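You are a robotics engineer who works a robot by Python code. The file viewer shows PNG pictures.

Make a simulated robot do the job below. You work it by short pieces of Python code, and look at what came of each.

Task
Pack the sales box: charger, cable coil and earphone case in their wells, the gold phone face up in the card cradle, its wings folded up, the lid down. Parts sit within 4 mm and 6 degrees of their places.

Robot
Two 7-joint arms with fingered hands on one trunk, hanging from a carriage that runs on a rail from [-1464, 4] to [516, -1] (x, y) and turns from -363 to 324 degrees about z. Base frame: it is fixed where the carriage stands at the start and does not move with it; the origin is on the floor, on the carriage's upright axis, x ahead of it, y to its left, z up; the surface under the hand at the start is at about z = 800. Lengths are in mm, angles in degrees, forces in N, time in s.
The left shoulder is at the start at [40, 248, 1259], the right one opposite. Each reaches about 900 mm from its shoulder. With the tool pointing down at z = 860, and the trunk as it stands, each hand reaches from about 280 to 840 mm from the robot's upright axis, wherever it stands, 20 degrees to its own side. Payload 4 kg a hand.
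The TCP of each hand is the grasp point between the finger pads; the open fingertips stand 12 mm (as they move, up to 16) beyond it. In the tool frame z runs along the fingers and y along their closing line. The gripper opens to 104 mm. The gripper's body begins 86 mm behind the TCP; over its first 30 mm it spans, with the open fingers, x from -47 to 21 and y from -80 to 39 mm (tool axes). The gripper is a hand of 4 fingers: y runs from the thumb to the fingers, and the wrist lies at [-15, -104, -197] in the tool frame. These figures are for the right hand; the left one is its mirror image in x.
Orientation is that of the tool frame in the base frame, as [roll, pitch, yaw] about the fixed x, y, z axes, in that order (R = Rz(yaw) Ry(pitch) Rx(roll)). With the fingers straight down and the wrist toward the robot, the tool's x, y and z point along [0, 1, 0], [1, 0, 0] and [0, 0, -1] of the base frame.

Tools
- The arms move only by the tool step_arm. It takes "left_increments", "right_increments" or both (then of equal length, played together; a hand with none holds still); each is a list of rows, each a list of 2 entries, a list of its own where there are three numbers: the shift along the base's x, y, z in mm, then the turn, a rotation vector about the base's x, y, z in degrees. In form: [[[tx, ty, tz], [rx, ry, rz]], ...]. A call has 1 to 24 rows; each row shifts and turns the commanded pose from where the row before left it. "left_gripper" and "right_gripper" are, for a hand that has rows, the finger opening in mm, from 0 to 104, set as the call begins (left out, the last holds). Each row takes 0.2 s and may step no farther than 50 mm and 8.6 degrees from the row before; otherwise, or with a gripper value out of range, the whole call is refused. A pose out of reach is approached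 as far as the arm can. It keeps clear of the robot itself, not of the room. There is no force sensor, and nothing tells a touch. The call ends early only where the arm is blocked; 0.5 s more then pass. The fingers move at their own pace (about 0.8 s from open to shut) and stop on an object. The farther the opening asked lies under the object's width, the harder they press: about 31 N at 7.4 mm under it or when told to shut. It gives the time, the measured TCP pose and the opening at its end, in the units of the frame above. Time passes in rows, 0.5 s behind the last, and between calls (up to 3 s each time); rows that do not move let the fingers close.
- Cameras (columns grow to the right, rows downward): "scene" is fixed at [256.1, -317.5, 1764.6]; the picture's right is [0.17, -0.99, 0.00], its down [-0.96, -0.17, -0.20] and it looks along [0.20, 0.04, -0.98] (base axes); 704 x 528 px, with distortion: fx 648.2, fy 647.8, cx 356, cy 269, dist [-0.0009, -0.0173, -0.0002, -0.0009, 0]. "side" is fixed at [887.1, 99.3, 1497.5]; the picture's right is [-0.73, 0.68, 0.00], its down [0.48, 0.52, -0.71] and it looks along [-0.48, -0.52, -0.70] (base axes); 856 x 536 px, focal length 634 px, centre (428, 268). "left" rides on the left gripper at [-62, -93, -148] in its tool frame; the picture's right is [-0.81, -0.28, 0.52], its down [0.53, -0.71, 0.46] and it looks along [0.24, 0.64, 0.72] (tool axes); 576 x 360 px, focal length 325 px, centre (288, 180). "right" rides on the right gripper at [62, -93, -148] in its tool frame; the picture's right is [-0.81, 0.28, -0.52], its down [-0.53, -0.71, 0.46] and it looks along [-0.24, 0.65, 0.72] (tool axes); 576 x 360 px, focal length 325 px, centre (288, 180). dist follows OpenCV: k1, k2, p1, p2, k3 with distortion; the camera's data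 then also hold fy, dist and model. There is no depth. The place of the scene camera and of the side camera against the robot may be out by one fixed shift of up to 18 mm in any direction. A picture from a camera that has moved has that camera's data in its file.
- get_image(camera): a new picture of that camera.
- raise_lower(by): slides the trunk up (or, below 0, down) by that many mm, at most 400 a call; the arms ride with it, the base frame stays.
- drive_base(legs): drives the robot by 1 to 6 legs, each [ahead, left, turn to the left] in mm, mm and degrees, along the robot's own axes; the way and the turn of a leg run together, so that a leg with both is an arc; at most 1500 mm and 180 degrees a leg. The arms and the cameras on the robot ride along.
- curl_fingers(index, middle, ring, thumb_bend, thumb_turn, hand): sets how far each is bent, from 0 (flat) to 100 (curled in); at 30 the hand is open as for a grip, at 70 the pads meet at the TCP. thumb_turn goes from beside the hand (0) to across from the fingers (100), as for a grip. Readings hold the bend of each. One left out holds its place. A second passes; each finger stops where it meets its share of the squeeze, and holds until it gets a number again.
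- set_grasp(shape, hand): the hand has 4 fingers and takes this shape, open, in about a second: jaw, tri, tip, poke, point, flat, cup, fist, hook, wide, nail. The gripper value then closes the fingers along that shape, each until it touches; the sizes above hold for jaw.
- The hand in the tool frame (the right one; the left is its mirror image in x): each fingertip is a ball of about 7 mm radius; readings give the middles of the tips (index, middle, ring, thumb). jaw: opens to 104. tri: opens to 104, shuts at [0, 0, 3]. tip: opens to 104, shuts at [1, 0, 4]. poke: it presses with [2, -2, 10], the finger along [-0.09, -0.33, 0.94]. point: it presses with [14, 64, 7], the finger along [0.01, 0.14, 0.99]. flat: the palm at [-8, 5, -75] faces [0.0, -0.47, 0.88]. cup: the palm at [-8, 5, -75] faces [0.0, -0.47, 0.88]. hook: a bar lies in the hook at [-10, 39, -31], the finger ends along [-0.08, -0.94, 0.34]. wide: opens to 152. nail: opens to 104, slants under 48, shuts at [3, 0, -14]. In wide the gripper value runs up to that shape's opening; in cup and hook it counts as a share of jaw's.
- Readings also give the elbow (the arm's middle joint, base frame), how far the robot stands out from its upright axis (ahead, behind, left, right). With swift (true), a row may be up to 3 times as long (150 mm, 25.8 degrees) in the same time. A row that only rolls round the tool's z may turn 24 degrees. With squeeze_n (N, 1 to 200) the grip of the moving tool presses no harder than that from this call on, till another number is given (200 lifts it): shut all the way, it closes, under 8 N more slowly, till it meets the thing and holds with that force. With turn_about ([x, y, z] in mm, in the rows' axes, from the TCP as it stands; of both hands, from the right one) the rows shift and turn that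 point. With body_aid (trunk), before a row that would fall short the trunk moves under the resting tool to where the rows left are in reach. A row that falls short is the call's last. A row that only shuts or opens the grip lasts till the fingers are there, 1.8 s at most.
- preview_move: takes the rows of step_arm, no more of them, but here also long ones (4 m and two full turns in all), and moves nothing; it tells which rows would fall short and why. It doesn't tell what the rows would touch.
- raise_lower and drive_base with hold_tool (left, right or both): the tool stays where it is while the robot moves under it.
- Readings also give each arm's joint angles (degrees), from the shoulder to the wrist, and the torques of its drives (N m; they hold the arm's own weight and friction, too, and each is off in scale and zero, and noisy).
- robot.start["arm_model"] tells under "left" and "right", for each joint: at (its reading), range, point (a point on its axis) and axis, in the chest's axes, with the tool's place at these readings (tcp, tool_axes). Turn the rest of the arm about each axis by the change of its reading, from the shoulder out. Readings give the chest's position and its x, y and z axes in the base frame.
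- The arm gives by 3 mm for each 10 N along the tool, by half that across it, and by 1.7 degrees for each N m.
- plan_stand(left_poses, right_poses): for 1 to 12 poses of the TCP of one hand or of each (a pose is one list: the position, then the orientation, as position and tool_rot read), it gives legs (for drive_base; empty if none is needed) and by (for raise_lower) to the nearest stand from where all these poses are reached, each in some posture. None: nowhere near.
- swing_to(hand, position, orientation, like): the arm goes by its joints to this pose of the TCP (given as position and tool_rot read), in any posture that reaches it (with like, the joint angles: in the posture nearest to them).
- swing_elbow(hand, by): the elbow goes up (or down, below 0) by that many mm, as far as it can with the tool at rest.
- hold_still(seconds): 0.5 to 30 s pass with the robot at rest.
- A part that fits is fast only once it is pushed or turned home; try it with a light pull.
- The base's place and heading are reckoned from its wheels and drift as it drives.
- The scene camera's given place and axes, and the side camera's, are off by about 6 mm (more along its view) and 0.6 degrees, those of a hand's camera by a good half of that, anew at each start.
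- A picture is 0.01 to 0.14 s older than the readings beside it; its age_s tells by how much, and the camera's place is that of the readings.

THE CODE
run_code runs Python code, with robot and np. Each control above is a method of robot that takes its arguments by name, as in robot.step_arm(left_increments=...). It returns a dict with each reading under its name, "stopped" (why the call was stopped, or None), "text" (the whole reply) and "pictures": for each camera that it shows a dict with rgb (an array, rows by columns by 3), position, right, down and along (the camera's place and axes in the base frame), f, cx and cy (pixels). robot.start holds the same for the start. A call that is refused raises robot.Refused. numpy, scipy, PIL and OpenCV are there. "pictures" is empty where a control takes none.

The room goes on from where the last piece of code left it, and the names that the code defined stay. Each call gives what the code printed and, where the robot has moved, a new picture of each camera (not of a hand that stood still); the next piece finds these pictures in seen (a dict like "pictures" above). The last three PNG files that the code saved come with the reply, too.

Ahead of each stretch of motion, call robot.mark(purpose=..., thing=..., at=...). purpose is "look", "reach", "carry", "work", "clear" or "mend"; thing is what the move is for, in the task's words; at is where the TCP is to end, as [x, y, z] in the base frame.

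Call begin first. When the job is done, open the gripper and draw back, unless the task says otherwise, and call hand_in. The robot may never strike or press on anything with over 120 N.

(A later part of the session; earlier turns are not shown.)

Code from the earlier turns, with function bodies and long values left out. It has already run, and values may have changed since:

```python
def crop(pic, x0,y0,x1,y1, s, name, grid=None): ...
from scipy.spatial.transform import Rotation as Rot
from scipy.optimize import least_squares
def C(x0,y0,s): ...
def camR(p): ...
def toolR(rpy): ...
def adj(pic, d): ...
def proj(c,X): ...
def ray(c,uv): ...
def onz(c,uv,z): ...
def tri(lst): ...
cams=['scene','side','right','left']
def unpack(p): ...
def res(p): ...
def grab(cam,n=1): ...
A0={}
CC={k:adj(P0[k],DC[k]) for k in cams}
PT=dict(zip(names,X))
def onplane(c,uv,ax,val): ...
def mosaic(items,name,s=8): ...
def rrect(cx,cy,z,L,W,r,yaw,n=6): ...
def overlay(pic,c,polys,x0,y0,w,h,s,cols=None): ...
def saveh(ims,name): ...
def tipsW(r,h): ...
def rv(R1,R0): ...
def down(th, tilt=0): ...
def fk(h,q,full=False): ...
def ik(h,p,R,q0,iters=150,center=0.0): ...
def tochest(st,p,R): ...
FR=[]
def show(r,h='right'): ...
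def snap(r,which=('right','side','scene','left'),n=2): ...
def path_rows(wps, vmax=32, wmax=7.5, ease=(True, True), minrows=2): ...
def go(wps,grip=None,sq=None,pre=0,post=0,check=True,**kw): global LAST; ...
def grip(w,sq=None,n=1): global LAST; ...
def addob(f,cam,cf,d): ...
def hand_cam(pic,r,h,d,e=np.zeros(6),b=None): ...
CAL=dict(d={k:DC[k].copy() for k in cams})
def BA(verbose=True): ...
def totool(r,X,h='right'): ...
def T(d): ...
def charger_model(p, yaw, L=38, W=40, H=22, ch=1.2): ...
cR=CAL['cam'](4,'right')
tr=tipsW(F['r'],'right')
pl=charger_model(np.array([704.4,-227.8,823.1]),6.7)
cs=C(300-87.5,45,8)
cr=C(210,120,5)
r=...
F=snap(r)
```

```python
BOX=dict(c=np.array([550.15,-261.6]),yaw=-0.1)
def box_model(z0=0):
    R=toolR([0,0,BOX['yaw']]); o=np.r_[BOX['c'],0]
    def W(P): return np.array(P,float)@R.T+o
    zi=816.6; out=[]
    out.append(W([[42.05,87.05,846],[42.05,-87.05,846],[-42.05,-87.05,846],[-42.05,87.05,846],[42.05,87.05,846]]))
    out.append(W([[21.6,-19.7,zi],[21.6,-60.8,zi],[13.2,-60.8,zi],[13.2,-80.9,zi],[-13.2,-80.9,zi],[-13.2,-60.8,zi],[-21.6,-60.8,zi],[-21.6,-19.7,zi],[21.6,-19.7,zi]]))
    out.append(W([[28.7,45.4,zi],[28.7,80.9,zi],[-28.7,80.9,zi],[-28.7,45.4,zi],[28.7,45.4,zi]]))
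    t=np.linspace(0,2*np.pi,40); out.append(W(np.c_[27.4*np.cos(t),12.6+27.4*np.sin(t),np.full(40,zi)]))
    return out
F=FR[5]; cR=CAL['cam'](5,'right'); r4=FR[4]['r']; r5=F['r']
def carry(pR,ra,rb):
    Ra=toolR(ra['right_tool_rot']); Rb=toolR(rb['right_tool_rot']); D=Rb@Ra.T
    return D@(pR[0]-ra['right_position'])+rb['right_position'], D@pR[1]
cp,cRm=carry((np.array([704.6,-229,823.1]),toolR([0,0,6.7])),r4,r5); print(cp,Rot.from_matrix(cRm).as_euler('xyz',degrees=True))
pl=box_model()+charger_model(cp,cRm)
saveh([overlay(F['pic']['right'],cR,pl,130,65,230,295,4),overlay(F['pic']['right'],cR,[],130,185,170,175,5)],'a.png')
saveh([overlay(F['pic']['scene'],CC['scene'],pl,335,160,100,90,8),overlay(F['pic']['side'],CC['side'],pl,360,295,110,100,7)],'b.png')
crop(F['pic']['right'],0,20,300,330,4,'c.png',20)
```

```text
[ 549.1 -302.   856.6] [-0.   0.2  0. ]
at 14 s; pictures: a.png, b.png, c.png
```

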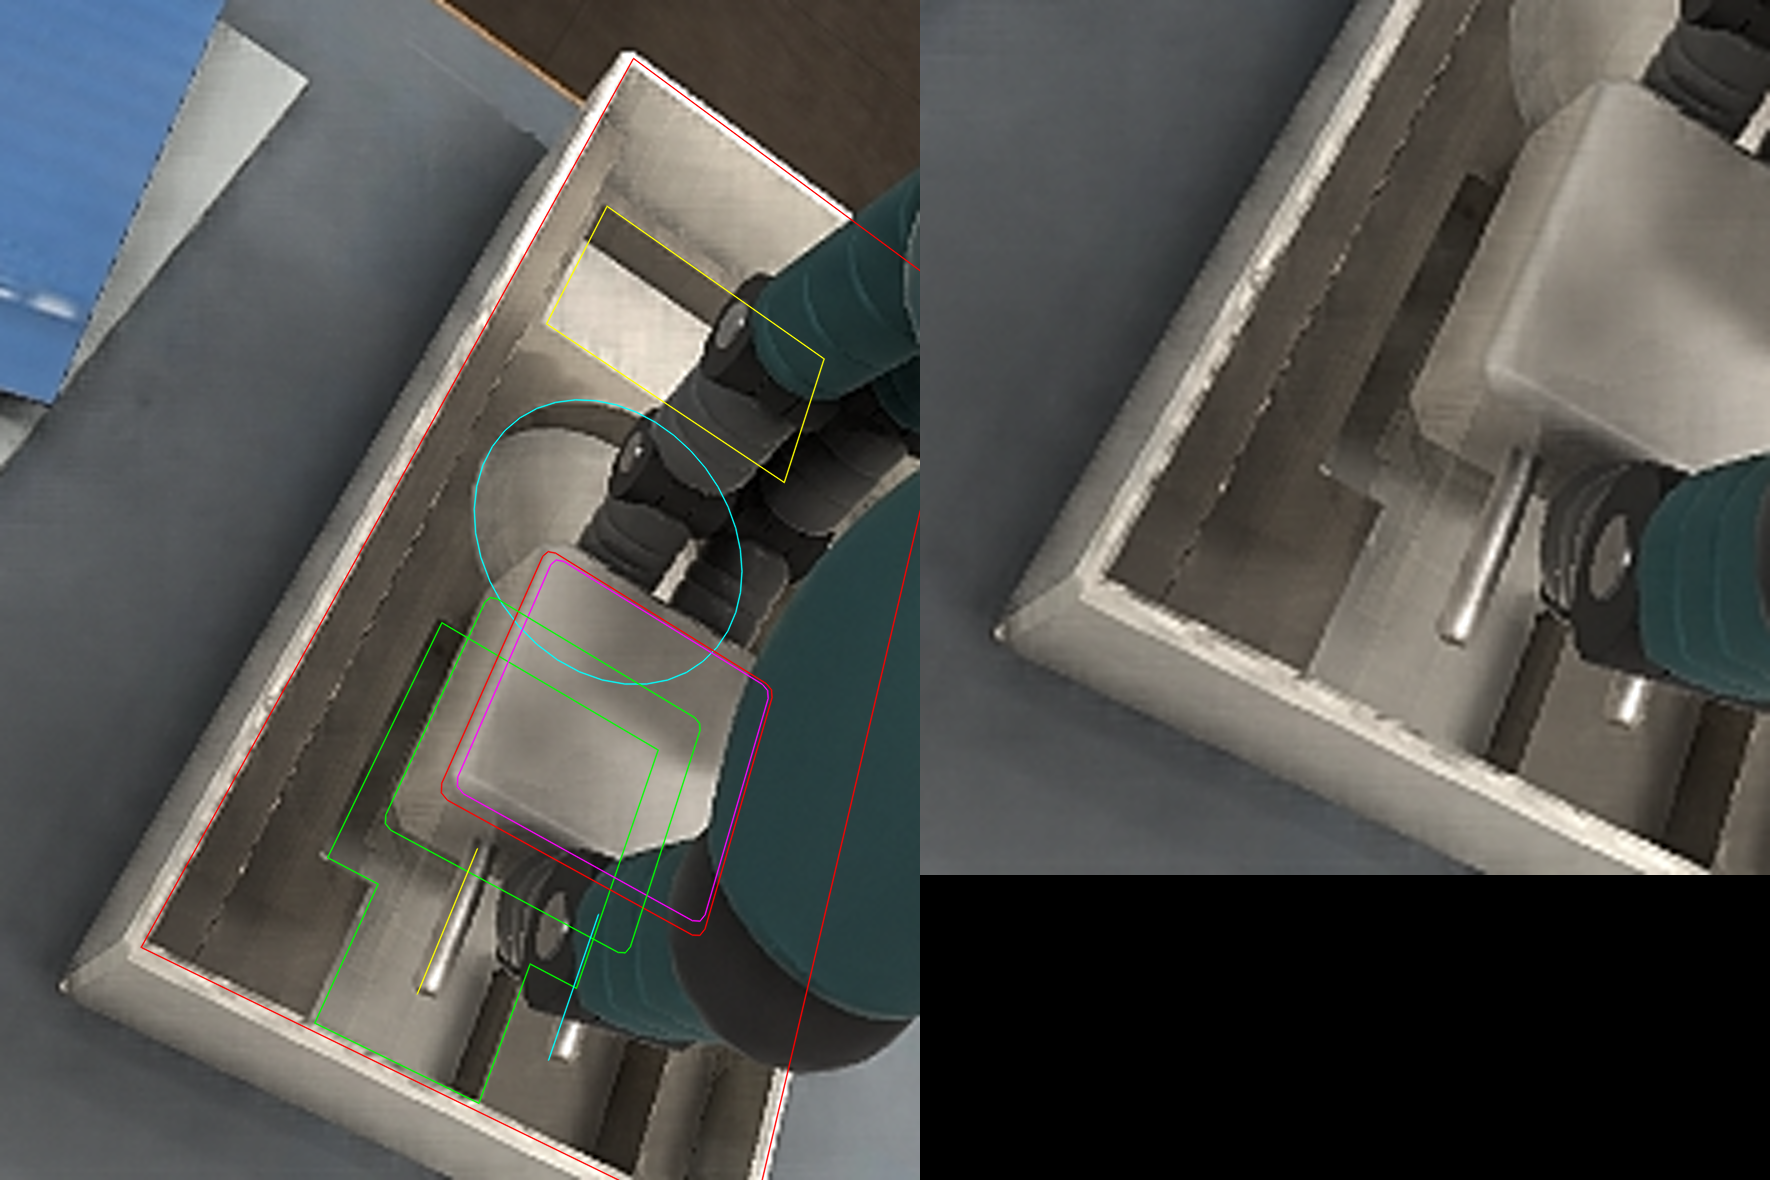

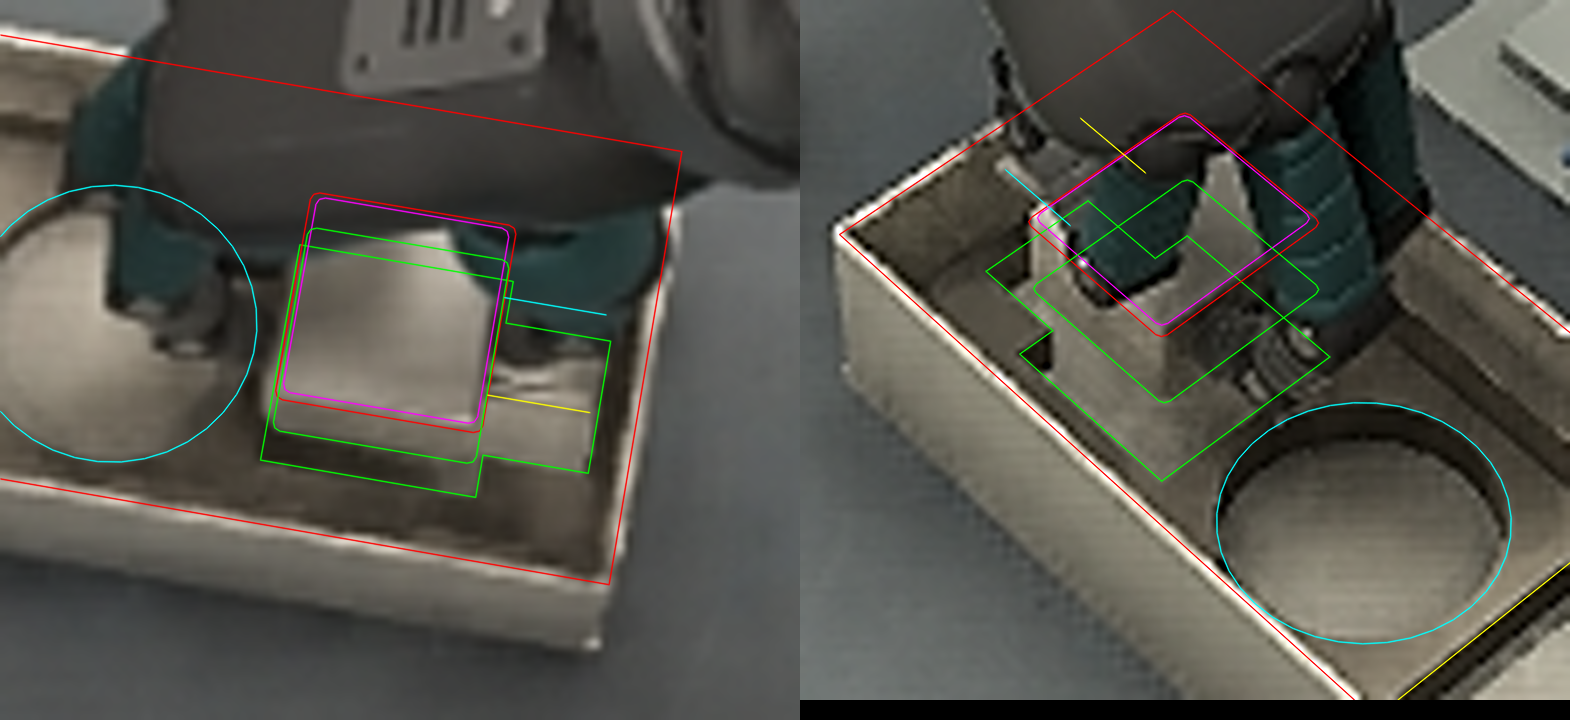

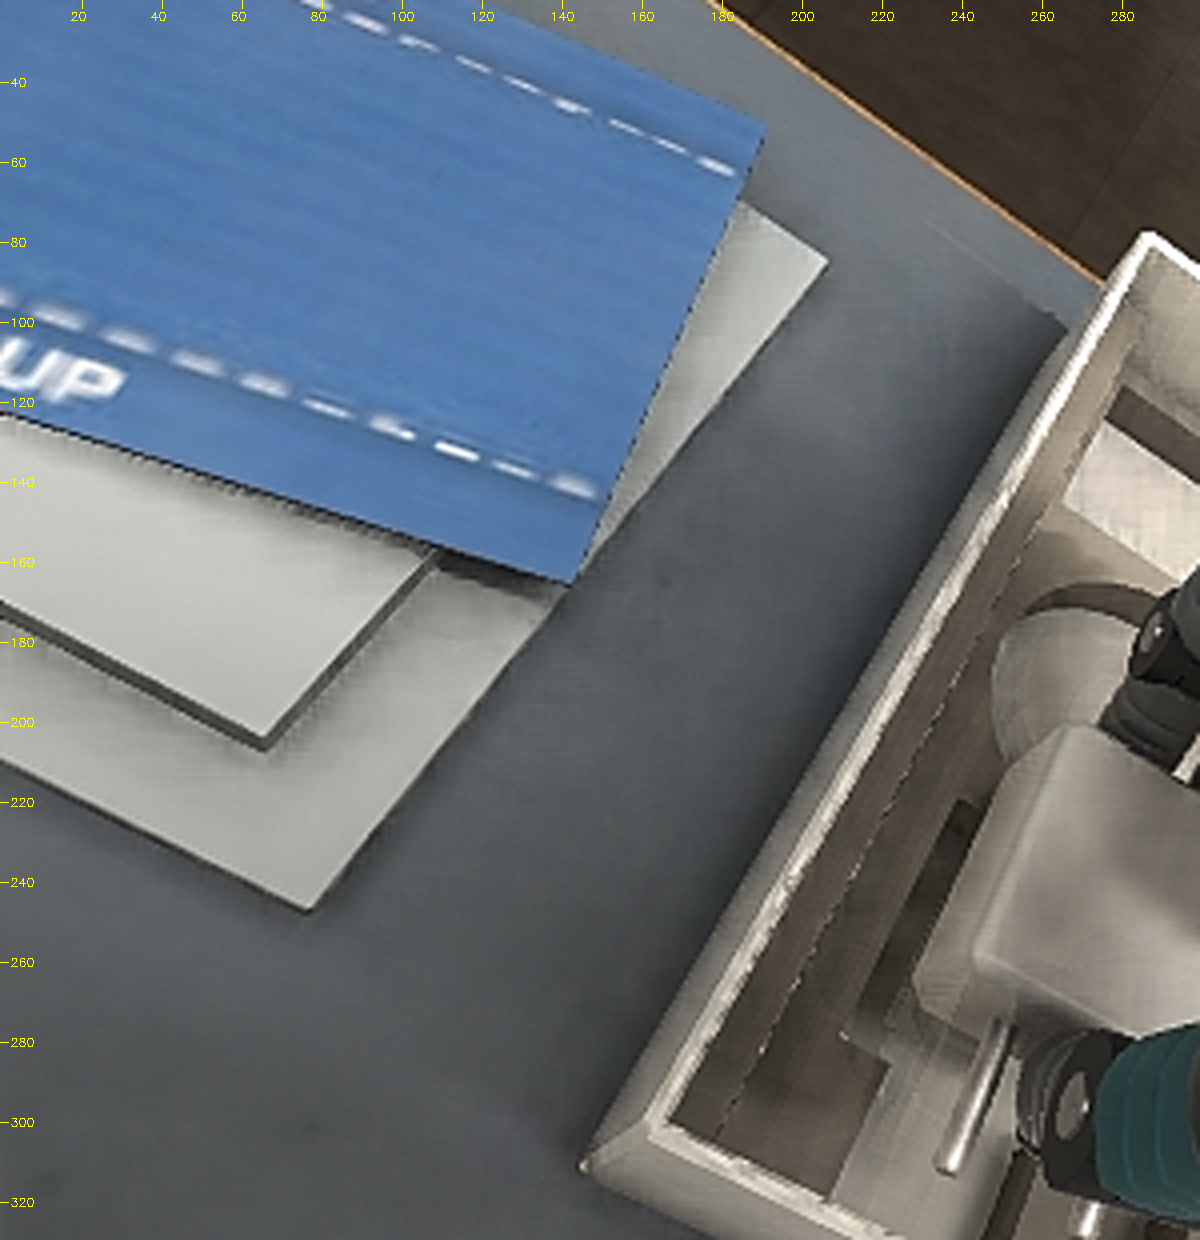

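```python
addob(5,'right',C(0,20,4),dict(boxNL=(1150,237),boxNR=(660,1129),botNR=(584,1166),W5=(843,1035),W4=(890,1064),W6=(960,799),E3=(1063,500),csFR=(309,908),csFL=(828,262),cardFL=(766,125),cardFR=(574,582)))
BA()
cR=CAL['cam'](5,'right')
def seg_dist(uv,P):
    a=P[:-1]; b=P[1:]; d=b-a; t=np.clip(((uv-a)*d).sum(1)/np.maximum((d*d).sum(1),1e-9),0,1)
    q=a+t[:,None]*d; i=np.linalg.norm(q-uv,axis=1).argmin(); n=np.array([-d[i,1],d[i,0]])/max(np.linalg.norm(d[i]),1e-9)
    return float((uv-q[i])@n)
def fitpose(obs,p0,R0,sig=(5,5,5,5,5,5),verbose=True):
    # obs: (camera, local point or local polyline, uv, sigma)
    def pose(x): return p0+x[:3], Rot.from_rotvec(np.radians(x[3:])).as_matrix()@R0
    def f(x):
        p,R=pose(x); r=[]
        for c,L,uv,sg in obs:
            L=np.array(L,float); U=proj(c,np.atleast_2d(L)@R.T+p)
            r+= list((U[0]-uv)/sg) if L.ndim==1 else [seg_dist(np.array(uv),U)/sg]
        return np.r_[r,x/np.array(sig)]
    s=least_squares(f,np.zeros(6),loss='soft_l1',f_scale=1.5); p,R=pose(s.x)
    if verbose: print('pose',p.round(2).tolist(),Rot.from_matrix(R).as_euler('xyz',degrees=True).round(2).tolist(),'sd',np.sqrt(np.diag(np.linalg.inv(s.jac.T@s.jac))).round(2).tolist(),'rms',round(float(np.sqrt((s.fun[:-6]**2).mean())),2))
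    return p,R
k=C(130-184,185,5); ks=C(335,160,8); kd=C(360-800/7,295,7)
obs=[(cR,[-9.5,-38,-11],k(1454,636),.5),(cR,[9.5,-38,-11],k(1626,717),.5),(cR,[-9.5,-19,-11],k(1527,452),.8),
 (cR,[[-19.4,-17,-21.4],[-19.4,17,-21.4]],k(1425,365),.6),(cR,[[-19.4,-17,-21.4],[-19.4,17,-21.4]],k(1515,152),.6),
 (cR,[[-18,18.4,-.6],[18,18.4,-.6]],k(1640,88),.6),(cR,[[-18,18.4,-.6],[18,18.4,-.6]],k(1735,143),.6),
 (CC['scene'],[[-19.4,-17,-.6],[-19.4,17,-.6]],ks(285,400),.7),(CC['scene'],[[-19.4,-17,-.6],[-19.4,17,-.6]],ks(465,420),.7),
 (CC['side'],[9.5,-38,-11],kd(1000,161),.7),(CC['side'],[19.2,18.2,-.8],kd(1163,330),1)]
cp,cRm=fitpose(obs,cp,cRm,sig=(3,3,1,1.5,1.5,4))
print('well',np.mean([PT[n] for n in('W1','W2','W5','W6')],0),'box',np.mean([PT['box'+n] for n in('FL','FR','NL','NR')],0))
print({n:PT[n].round(1).tolist() for n in PT if n[:3]=='box' or n[0] in 'WE'})
print('bottom middle',cp+cRm@[0,0,-22])
pl=box_model()+charger_model(cp,cRm)
saveh([overlay(F['pic']['right'],cR,pl,190,185,130,175,5),overlay(F['pic']['scene'],CC['scene'],pl,335,160,100,90,8)],'a.png')
```

```text
{'scene': [-6.17, 1.21, 7.34, -0.09, 0.01, -0.26], 'side': [-1.13, 10.2, -2.16, -0.16, -0.28, 0.17], 'right': [-0.57, -1.21, 8.41, -0.23, -0.18, 0.17], 'left': [-0.86, 1.36, -2.16, -0.09, -0.1, -0.03]} [-0.52, -0.97, 0.06] {'scene': np.float64(-0.05), 'side': np.float64(-0.02), 'right': np.float64(-0.05), 'left': np.float64(-0.08)}
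(0, 'left') [-0.09, 0.06, 0.04, 0.0, -0.0, 0.01]
(0, 'right') [0.05, -0.21, -0.22, -0.03, -0.01, 0.02]
(1, 'right') [0.03, 0.32, 0.11, 0.07, 0.0, -0.06]
(2, 'right') [-0.27, -0.38, 0.1, -0.03, 0.04, 0.05]
(3, 'right') [-0.05, 0.27, 0.29, 0.0, 0.02, -0.02]
(5, 'right') [0.33, -0.09, -0.29, 0.01, -0.02, -0.01]
0 scene rms 0.23 worst E4 0.8
0 side rms 0.21 worst W3 0.7
0 right rms 0.18 worst W3 0.5
0 left rms 0.23 worst W1 0.5
1 right rms 0.28 worst lidFL 0.9
2 right rms 0.25 worst W3 0.9
3 right rms 0.11 worst E4 0.2
5 right rms 0.21 worst W4 0.5
tip 3 right right 0 [-0.1 -1. ]
tip 3 right right 1 [-1.9 -0.6]
tip 0 side right 0 [-0.3  0.4]
tip 0 side right 3 [-0.6 -0.3]
tip 0 side left 0 [ 1.2 -0.9]
tip 0 side left 2 [-0.5  1. ]
sd W1 [0.5 0.5 1.1]
pose [548.38, -301.51, 858.91] [-0.69, 1.29, 2.16] sd [0.35, 0.26, 0.59, 0.95, 1.09, 0.48] rms 0.78
well [ 550.1 -301.9  815.6] box [ 550.2 -261.7  844.9]
{'boxFL': [592.5, -174.5, 845.0], 'boxFR': [591.8, -348.7, 844.9], 'boxNR': [508.5, -348.9, 844.9], 'boxNL': [508.1, -174.5, 844.9], 'W1': [571.8, -281.2, 815.6], 'W2': [571.8, -322.5, 815.7], 'W3': [562.6, -322.8, 815.5], 'W4': [536.4, -322.7, 815.4], 'W5': [528.4, -322.5, 815.5], 'W6': [528.4, -281.3, 815.6], 'W7': [536.7, -342.7, 815.6], 'W8': [563.6, -342.6, 815.6], 'E1': [578.8, -216.3, 815.5], 'E2': [579.3, -180.7, 815.5], 'E3': [521.4, -216.1, 815.6], 'E4': [521.5, -180.7, 815.6]}
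bottom middle [ 547.9 -301.8  836.9]
at 14 s; pictures: a.png
```

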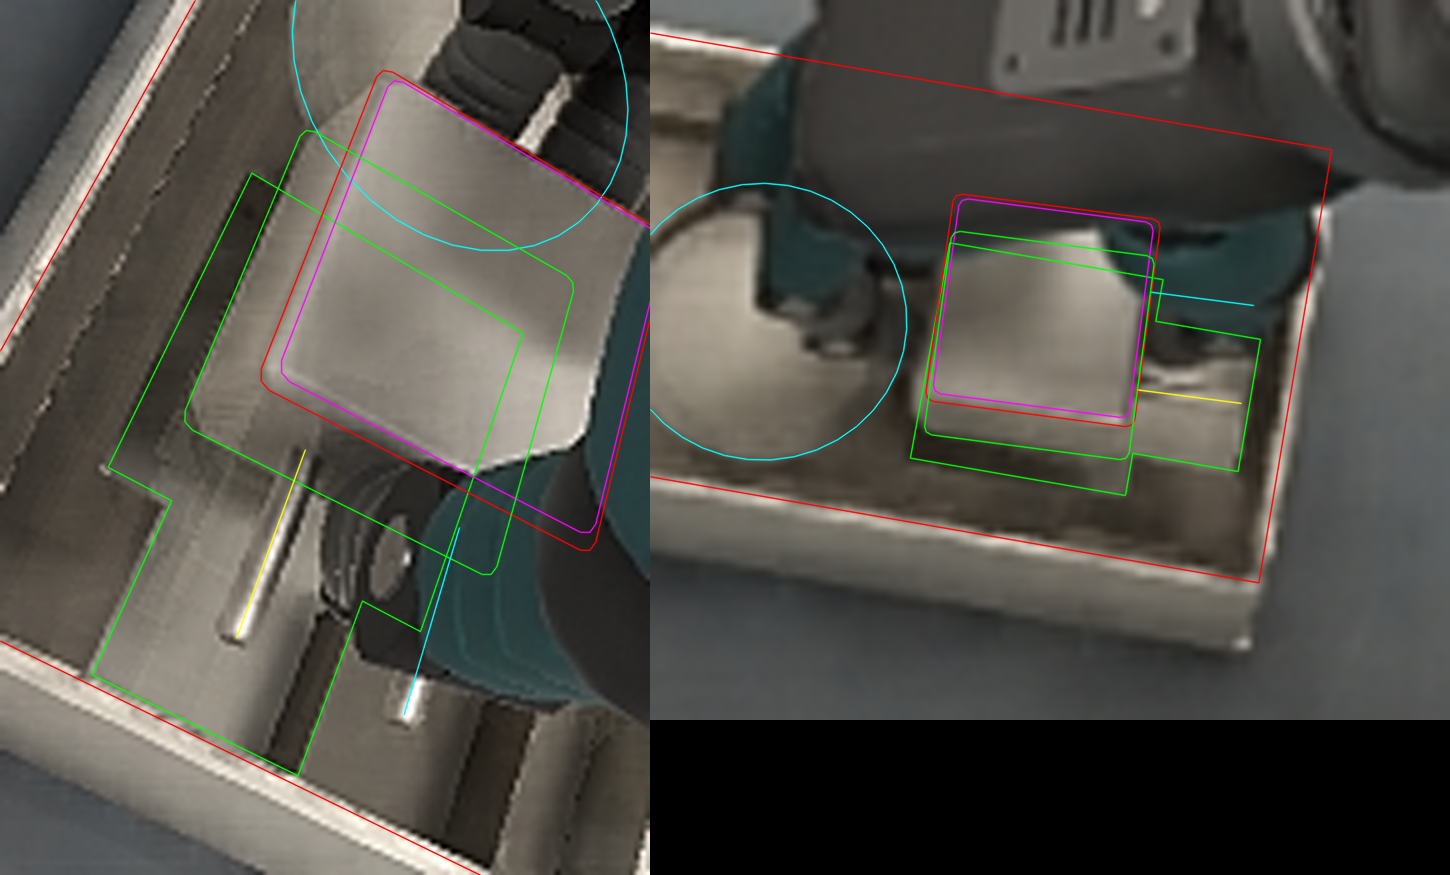

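```python
robot.mark(purpose='carry',thing='charger',at=[551.6,-300.7,831])
r=go([((551.6,-300.7,842),down(88,4)),((551.6,-300.7,831),down(88,4))],vmax=9)
F=snap(r); cR=CAL['cam'](6,'right')
crop(F['pic']['right'],130,150,340,360,5,'a.png',20)
```

```text
rows 5 cmd [ 551.6 -300.7  831. ] err [-0.1  0.9  0.3] [0.21, 0.29, 0.3]
t 15.2 stopped None pos [551.5, -299.8, 831.3] rot [-176.2, -0.3, 178.3] open 35.8 bend [57.0, 57.0, 100.0, 56.0, 100.0]
  tips [[8.7, 24.1, 4.2], [-8.2, 23.5, 4.2], [-25.4, -3.8, -66.6], [0.0, -26.6, 3.0]] q [29.6, 58.7, -45.9, 93.2, 93.9, -67.8, -71.9] elb [241.7, -515.4, 1107.5] chest [91.1, 0.6, 1259.6] [87.9, 0.5, -0.2]
  tq [12.69, 9.31, 7.75, 3.91, 0.47, 0.2, 0.04]
frame 6
at 15 s; pictures: scene, right, side, a.png
```

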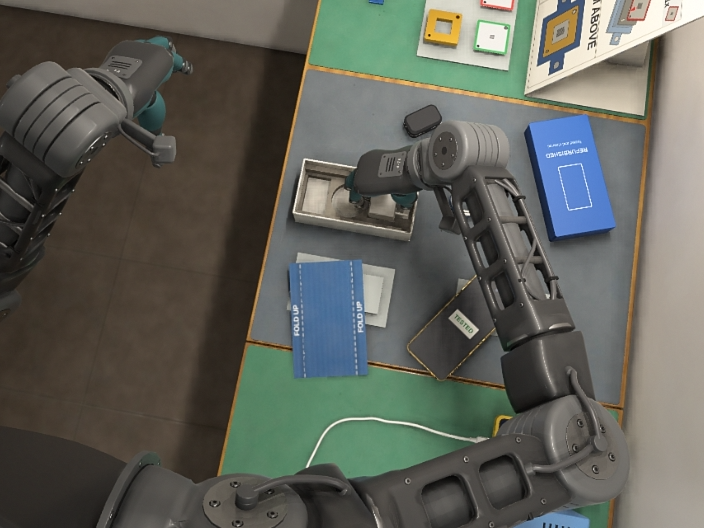

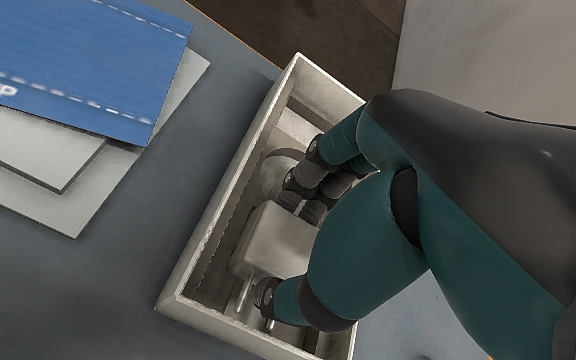

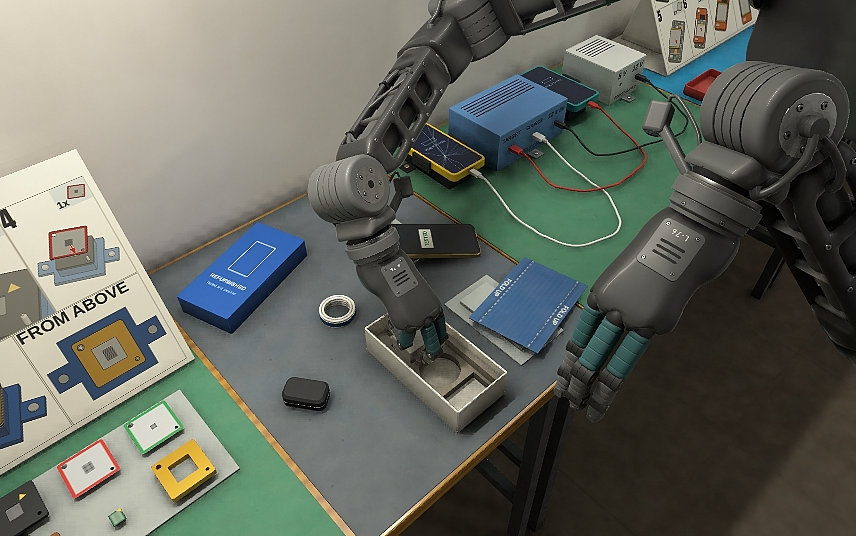

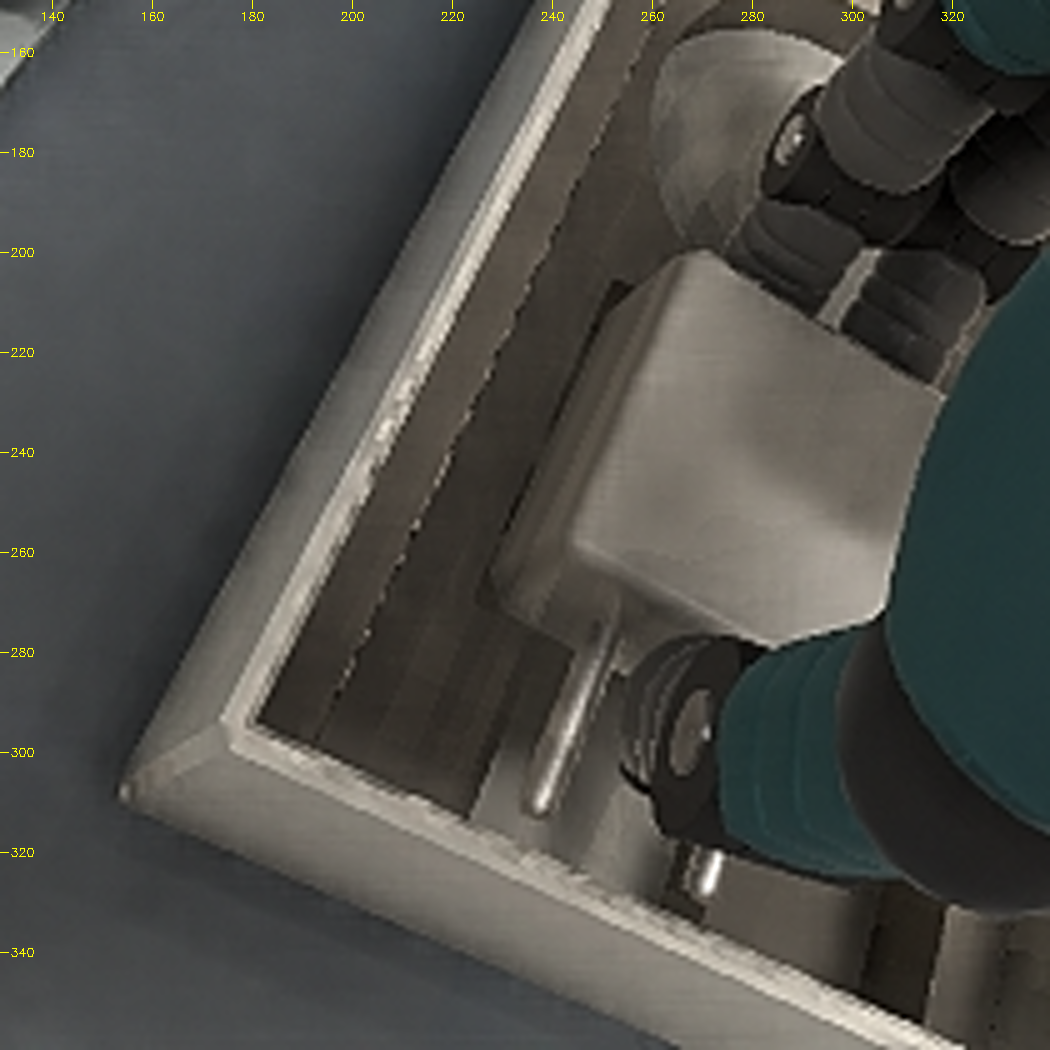

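```python
robot.mark(purpose='clear',thing='charger',at=[551.6,-300.2,875])
r=grip(43)
robot.mark(purpose='reach',thing='cable coil',at=[584,-426.3,815])
r=go([((551.6,-300.2,855),down(88,4)),((555,-312,885),down(84,3)),((577,-400,882),down(56,0)),((584,-426.3,858),down(47,0))])
r=robot.set_grasp(shape='tip',hand='right'); show(r); LAST=r
F=snap(r)
```

```text
t 16.3 stopped None pos [551.5, -299.7, 831.3] rot [-176.2, -0.3, 178.3] open 42.8 bend [54.0, 53.0, 97.0, 54.0, 100.0]
  tips [[9.2, 28.1, 4.2], [-9.1, 29.1, 4.6], [-24.8, -7.4, -59.7], [0.2, -29.6, 3.0]] q [29.6, 58.7, -45.9, 93.2, 93.9, -67.7, -71.9] elb [241.7, -515.4, 1107.5] chest [91.1, 0.5, 1259.6] [87.9, 0.5, -0.2]
  tq [12.92, 9.31, 7.54, 3.83, 0.48, 0.13, 0.05]
  err [-0.1  1.   0.3]
rows 9 cmd [ 584.  -426.3  858. ] err [-0.1 -0.4  0.8] [0.14, 0.01, 0.1]
t 18.5 stopped None pos [583.9, -426.7, 858.8] rot [179.9, -0.1, 137.1] open 42.4 bend [54.0, 53.0, 95.0, 54.0, 100.0]
  tips [[9.2, 28.1, 4.2], [-9.1, 29.1, 4.6], [-25.4, -6.4, -55.0], [-0.6, -29.5, 2.5]] q [18.9, 72.9, -36.5, 91.1, 101.9, -46.6, -50.5] elb [191.2, -551.9, 1164.4] chest [91.0, 0.5, 1259.6] [87.9, 0.5, -0.2]
  tq [11.1, 13.1, 8.28, 2.67, 0.26, 0.42, 0.03]
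t 19.4 stopped None pos [584.0, -426.5, 859.1] rot [179.9, -0.2, 137.2] open 98.4 bend [31.0, 91.0, 95.0, 33.0, 97.0]
  tips [[1.8, 57.6, 3.2], [-9.7, -3.8, -43.7], [-25.4, -6.4, -55.0], [-0.2, -58.5, 1.6]] q [18.9, 72.9, -36.5, 91.2, 101.8, -46.6, -50.5] elb [191.2, -551.9, 1164.4] chest [91.1, 0.5, 1259.6] [87.9, 0.5, -0.2]
  tq [11.07, 13.42, 8.32, 2.3, 0.33, 0.33, 0.05]
frame 7
at 19 s; pictures: scene, right, side
```

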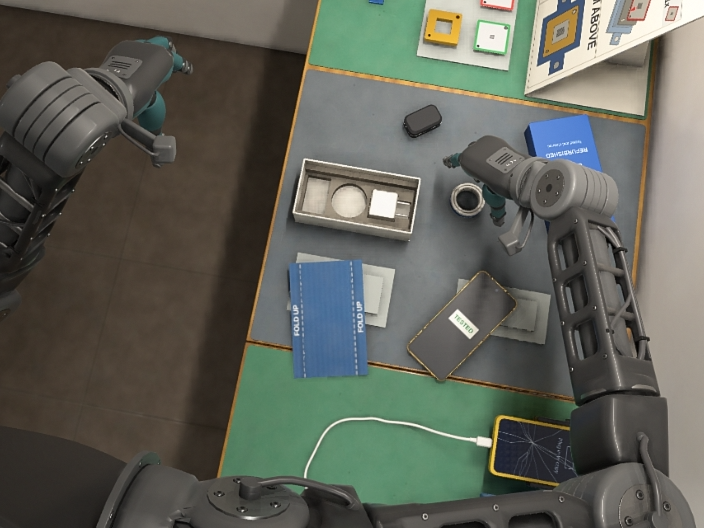

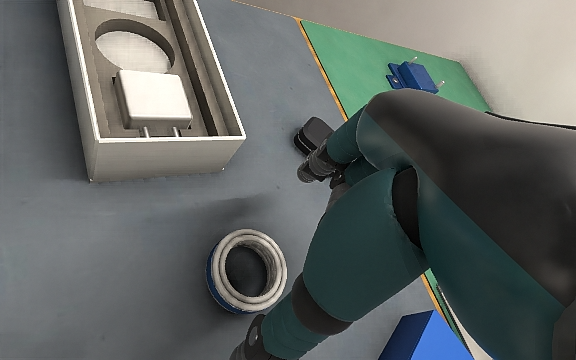

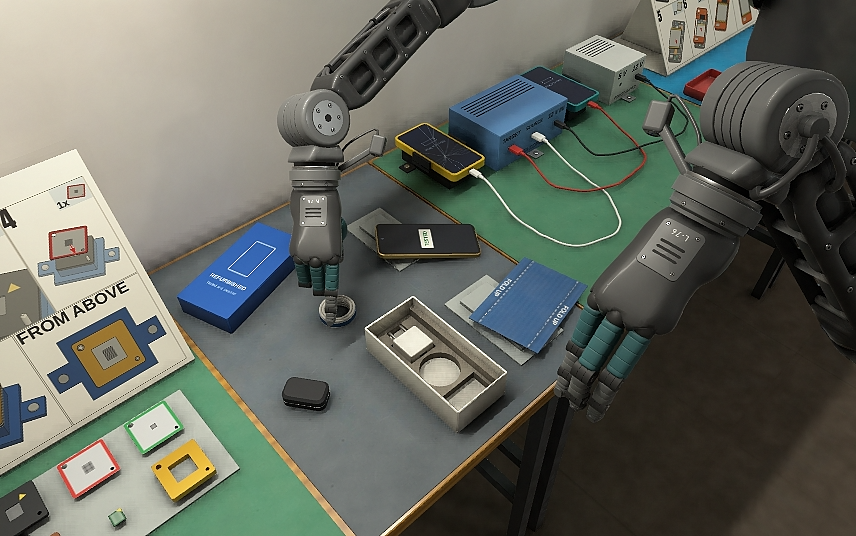

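```python
def box_model():
    R=toolR([0,0,BOX['yaw']]); o=np.r_[BOX['c'],BOX.get('z',844.9)-846]
    def W(P): return np.array(P,float)@R.T+o
    zi=816.65; out=[]
    out.append(W([[42.05,87.1,846],[42.05,-87.1,846],[-42.05,-87.1,846],[-42.05,87.1,846],[42.05,87.1,846]]))
    out.append(W([[21.7,-19.6,zi],[21.7,-60.9,zi],[13.3,-60.9,zi],[13.3,-81,zi],[-13.3,-81,zi],[-13.3,-60.9,zi],[-21.7,-60.9,zi],[-21.7,-19.6,zi],[21.7,-19.6,zi]]))
    out.append(W([[28.8,45.4,zi],[28.8,81,zi],[-28.8,81,zi],[-28.8,45.4,zi],[28.8,45.4,zi]]))
    t=np.linspace(0,2*np.pi,40); out.append(W(np.c_[27.4*np.cos(t),12.9+27.4*np.sin(t),np.full(40,zi)]))
    return out
def circ(p,r,n=48,R=np.eye(3)):
    t=np.linspace(0,2*np.pi,n); return np.c_[r*np.cos(t),r*np.sin(t),0*t]@R.T+p
F=FR[7]; cR=CAL['cam'](7,'right')
pl=box_model()+charger_model(np.array([550.15,-301.9,826.5]),0)
saveh([overlay(F['pic']['right'],cR,pl,55,0,205,195,5),overlay(F['pic']['side'],CC['side'],pl,370,310,75,70,9)],'a.png')
pl=[circ([583.9,-426.3,815],22),circ([583.9,-426.3,813],26),circ([583.9,-426.3,802],26)]
saveh([overlay(F['pic']['right'],cR,pl,195,220,105,105,8),overlay(A0['side'],CC['side'],pl,307,280,60,60,8)],'b.png')
```

```text
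at 19 s; pictures: a.png, b.png
```

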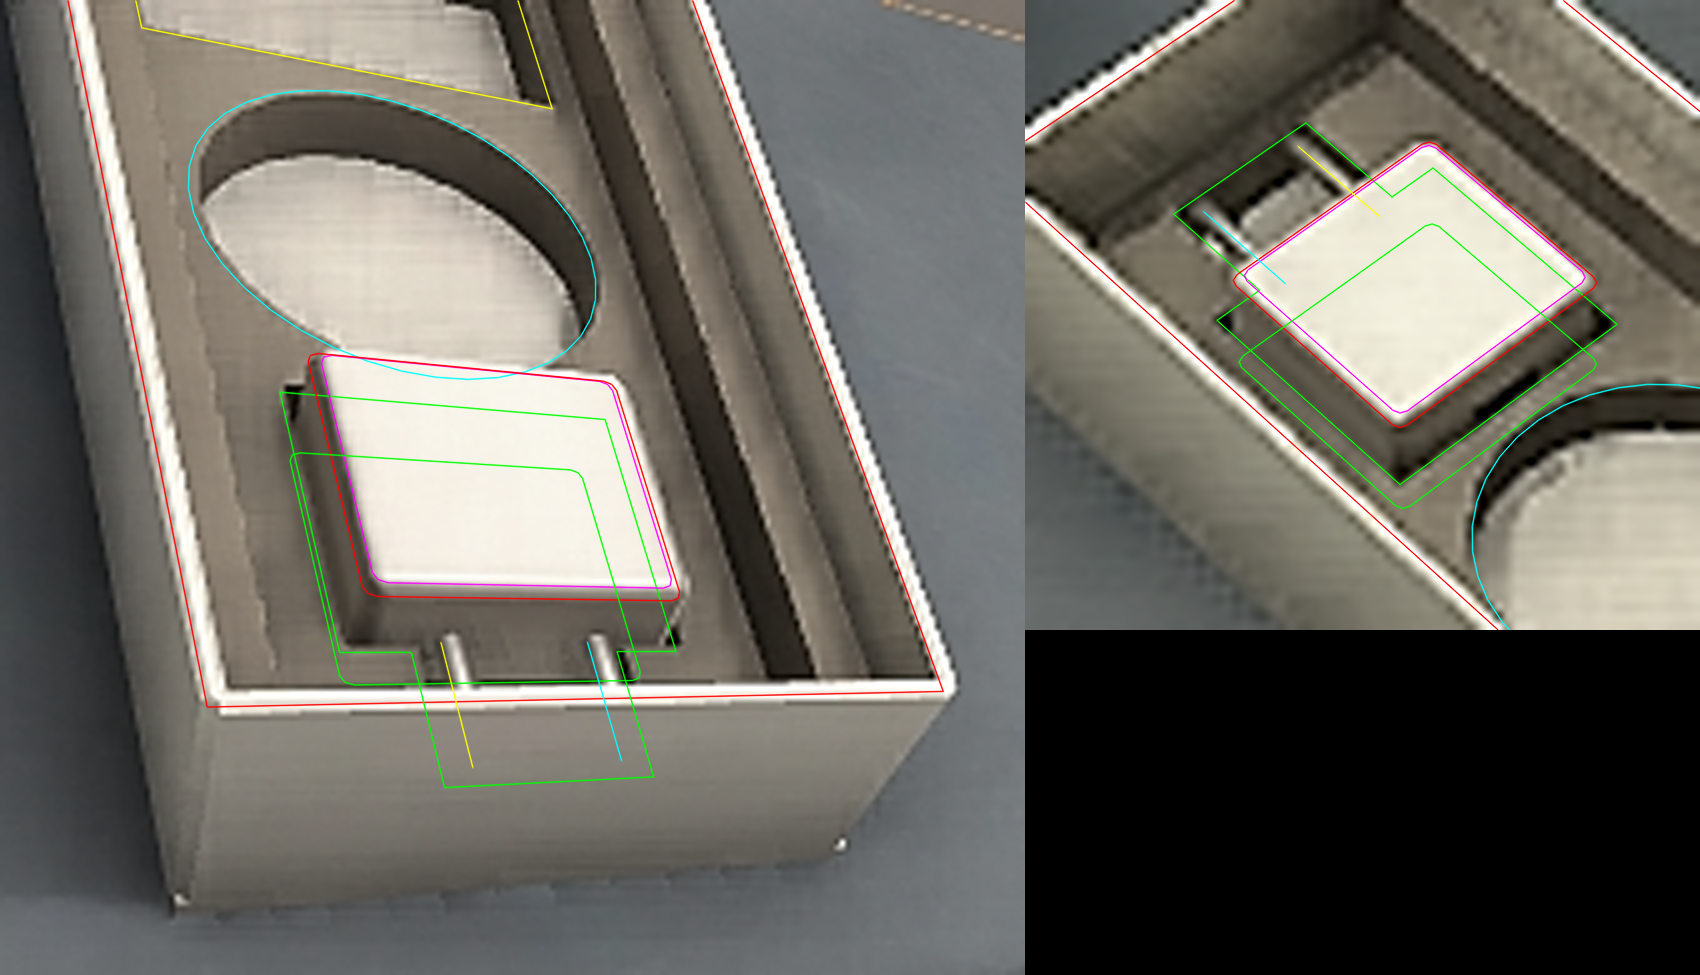

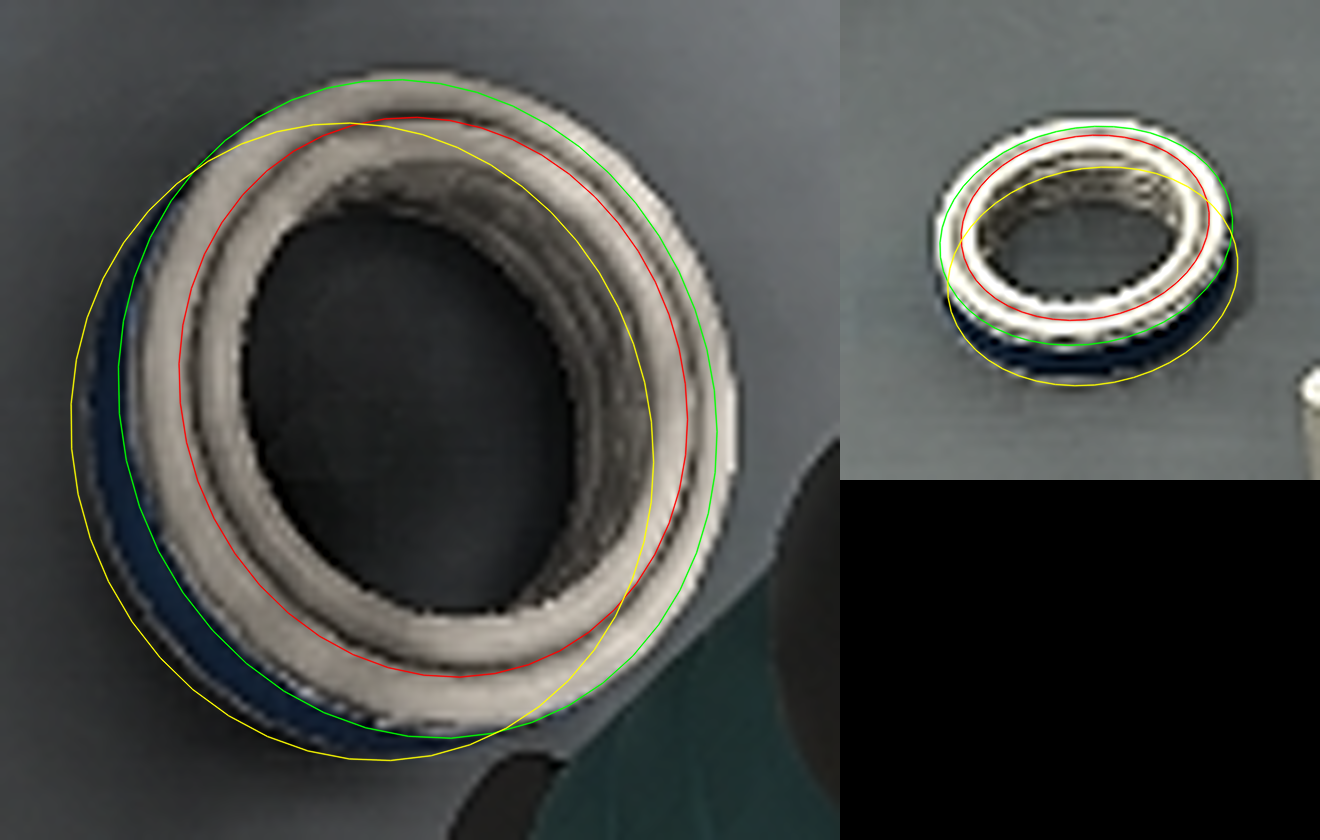

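```python
addob(7,'right',C(55,0,5),dict(boxNR=(218,700),boxFR=(948,687),botNR=(181,900),botFR=(841,845),W6=(287,386),W2=(681,643),E1=(555,105)))
BA()
cR=CAL['cam'](7,'right'); k=C(195,220,8); c0={kk:CAL['cam'](0,kk) for kk in cams}
a=C(437,170,8); b=C(307-60,280,8)
for rg in (21,21.5,22):
    G=circ([0,0,0],rg,200)
    obs=[(cR,G,k(*p),.4) for p in [(197,380),(232,230),(330,132),(430,118),(540,158),(642,270),(697,420),(662,570),(560,652),(460,668),(340,627),(240,512)]]
    obs+=[(CC['scene'],G,a(*p),.4) for p in[(130,232),(362,233),(246,122),(246,340)]]+[(CC['side'],G,b(*p),.5) for p in[(720,132),(720,318),(597,235),(845,215)]]
    rp,_=fitpose(obs,np.array([583.9,-426.3,815]),np.eye(3),sig=(5,5,5,.1,.1,.1))
print({n:PT[n].round(1).tolist() for n in PT if n[:3] in('box','lid','car')})
```

```text
{'scene': [-6.14, 1.35, 7.76, -0.07, 0.01, -0.27], 'side': [-0.91, 10.24, -1.83, -0.15, -0.3, 0.18], 'right': [-0.6, -1.13, 8.37, -0.21, -0.18, 0.15], 'left': [-0.73, 1.39, -2.2, -0.08, -0.09, -0.05]} [-0.25, -0.86, 0.06] {'scene': np.float64(-0.04), 'side': np.float64(-0.01), 'right': np.float64(-0.04), 'left': np.float64(-0.08)}
(0, 'left') [-0.11, 0.03, 0.05, 0.0, -0.0, 0.01]
(0, 'right') [0.09, -0.16, -0.24, -0.02, -0.01, 0.01]
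(1, 'right') [0.21, 0.44, 0.1, 0.08, -0.01, -0.07]
(2, 'right') [-0.13, -0.32, 0.18, -0.03, 0.04, 0.05]
(3, 'right') [-0.02, 0.4, 0.4, 0.0, 0.02, -0.02]
(5, 'right') [0.49, 0.1, -0.24, 0.02, -0.04, -0.02]
(7, 'right') [-0.55, -0.52, -0.21, -0.02, 0.02, 0.03]
0 scene rms 0.23 worst E4 0.7
0 side rms 0.21 worst W3 0.7
0 right rms 0.18 worst W3 0.6
0 left rms 0.23 worst W1 0.5
1 right rms 0.29 worst lidFL 0.8
2 right rms 0.25 worst W3 0.9
3 right rms 0.11 worst E4 0.2
5 right rms 0.22 worst W4 0.5
7 right rms 0.21 worst botNR 0.5
tip 3 right right 0 [-0.1 -1. ]
tip 3 right right 1 [-1.9 -0.6]
tip 0 side right 0 [-0.4  0.5]
tip 0 side right 3 [-0.7 -0.3]
tip 0 side left 0 [ 1.3 -0.7]
tip 0 side left 2 [-0.4  1.3]
sd W1 [0.5 0.5 1. ]
pose [583.46, -427.16, 816.35] [-0.01, -0.01, -0.0] sd [0.33, 0.21, 0.61, 0.1, 0.1, 0.1] rms 2.39
pose [584.16, -427.01, 815.47] [-0.02, 0.01, -0.0] sd [0.27, 0.14, 0.53, 0.1, 0.1, 0.1] rms 1.71
pose [584.85, -426.83, 814.52] [-0.02, 0.04, -0.0] sd [0.3, 0.13, 0.61, 0.1, 0.11, 0.1] rms 1.92
{'boxFL': [592.6, -174.5, 845.2], 'boxFR': [592.0, -348.8, 845.1], 'boxNR': [508.5, -348.8, 845.1], 'boxNL': [508.2, -174.6, 845.1], 'cardFR': [462.3, -283.8, 818.8], 'cardFL': [437.8, -179.6, 816.4], 'cardNL': [274.3, -217.8, 799.2], 'cardNR': [298.2, -322.1, 801.6], 'lidFL': [714.0, -499.9, 832.7], 'lidFR': [745.0, -585.3, 832.6], 'lidNR': [574.3, -646.0, 832.7], 'lidNL': [543.8, -560.9, 832.6], 'lidbNL': [544.4, -561.0, 799.5], 'lidbFL': [714.4, -500.5, 799.9]}
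at 19 s; pictures: none, as the robot has not moved
```

```python
robot.mark(purpose='reach',thing='cable coil',at=[585.3,-426.5,815])
r=go([((585.3,-426.5,815),down(47))],grip=68,vmax=16)
r=grip(0,sq=7)
F=snap(r); print(tipsW(r,'right')); cR=CAL['cam'](8,'right')
pl=[circ([584.2,-426.9,815.4],21.5),circ([584.2,-426.9,814],25.8)]+[t[None] for t in tipsW(r,'right')[[0,3]]]
saveh([overlay(F['pic']['right'],cR,pl,200,130,150,210,5),overlay(F['pic']['scene'],CC['scene'],pl,430,160,80,80,8)],'a.png')
```

```text
rows 5 cmd [ 585.3 -426.5  815. ] err [-0.5 -1.  -0.8] [0.28, 0.15, 0.3]
t 20.8 stopped None pos [584.8, -427.5, 814.2] rot [179.9, -0.3, 137.3] open 68.9 bend [43.0, 93.0, 95.0, 43.0, 100.0]
  tips [[-0.5, 41.7, 4.1], [-8.9, -3.0, -47.5], [-25.4, -6.4, -55.0], [0.2, -41.4, 3.3]] q [19.5, 68.8, -40.1, 85.9, 101.9, -44.1, -54.9] elb [197.7, -543.6, 1140.0] chest [89.8, 1.0, 1259.5] [87.9, 0.5, -0.2]
  tq [10.79, 13.19, 7.82, 2.81, 0.24, 0.41, 0.05]
t 22.5 stopped None pos [585.0, -427.7, 814.5] rot [179.9, -0.2, 137.2] open 46.2 bend [53.0, 96.0, 98.0, 51.0, 100.0]
  tips [[0.1, 29.3, 4.1], [-8.2, -2.7, -52.6], [-25.6, -7.2, -60.9], [0.2, -33.3, 2.7]] q [19.5, 68.8, -40.1, 86.0, 101.9, -44.1, -54.8] elb [197.7, -543.6, 1140.0] chest [89.9, 1.0, 1259.5] [87.9, 0.5, -0.2]
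  tq [10.97, 12.8, 7.96, 2.68, 0.38, 0.34, 0.05]
  err [-0.3 -1.2 -0.5]
frame 8
[[ 604.8 -406.1  810.5]
 [ 589.3 -435.4  867.1]
 [ 599.  -450.6  875.3]
 [ 562.2 -452.   811.7]]
at 23 s; pictures: scene, right, side, a.png
```

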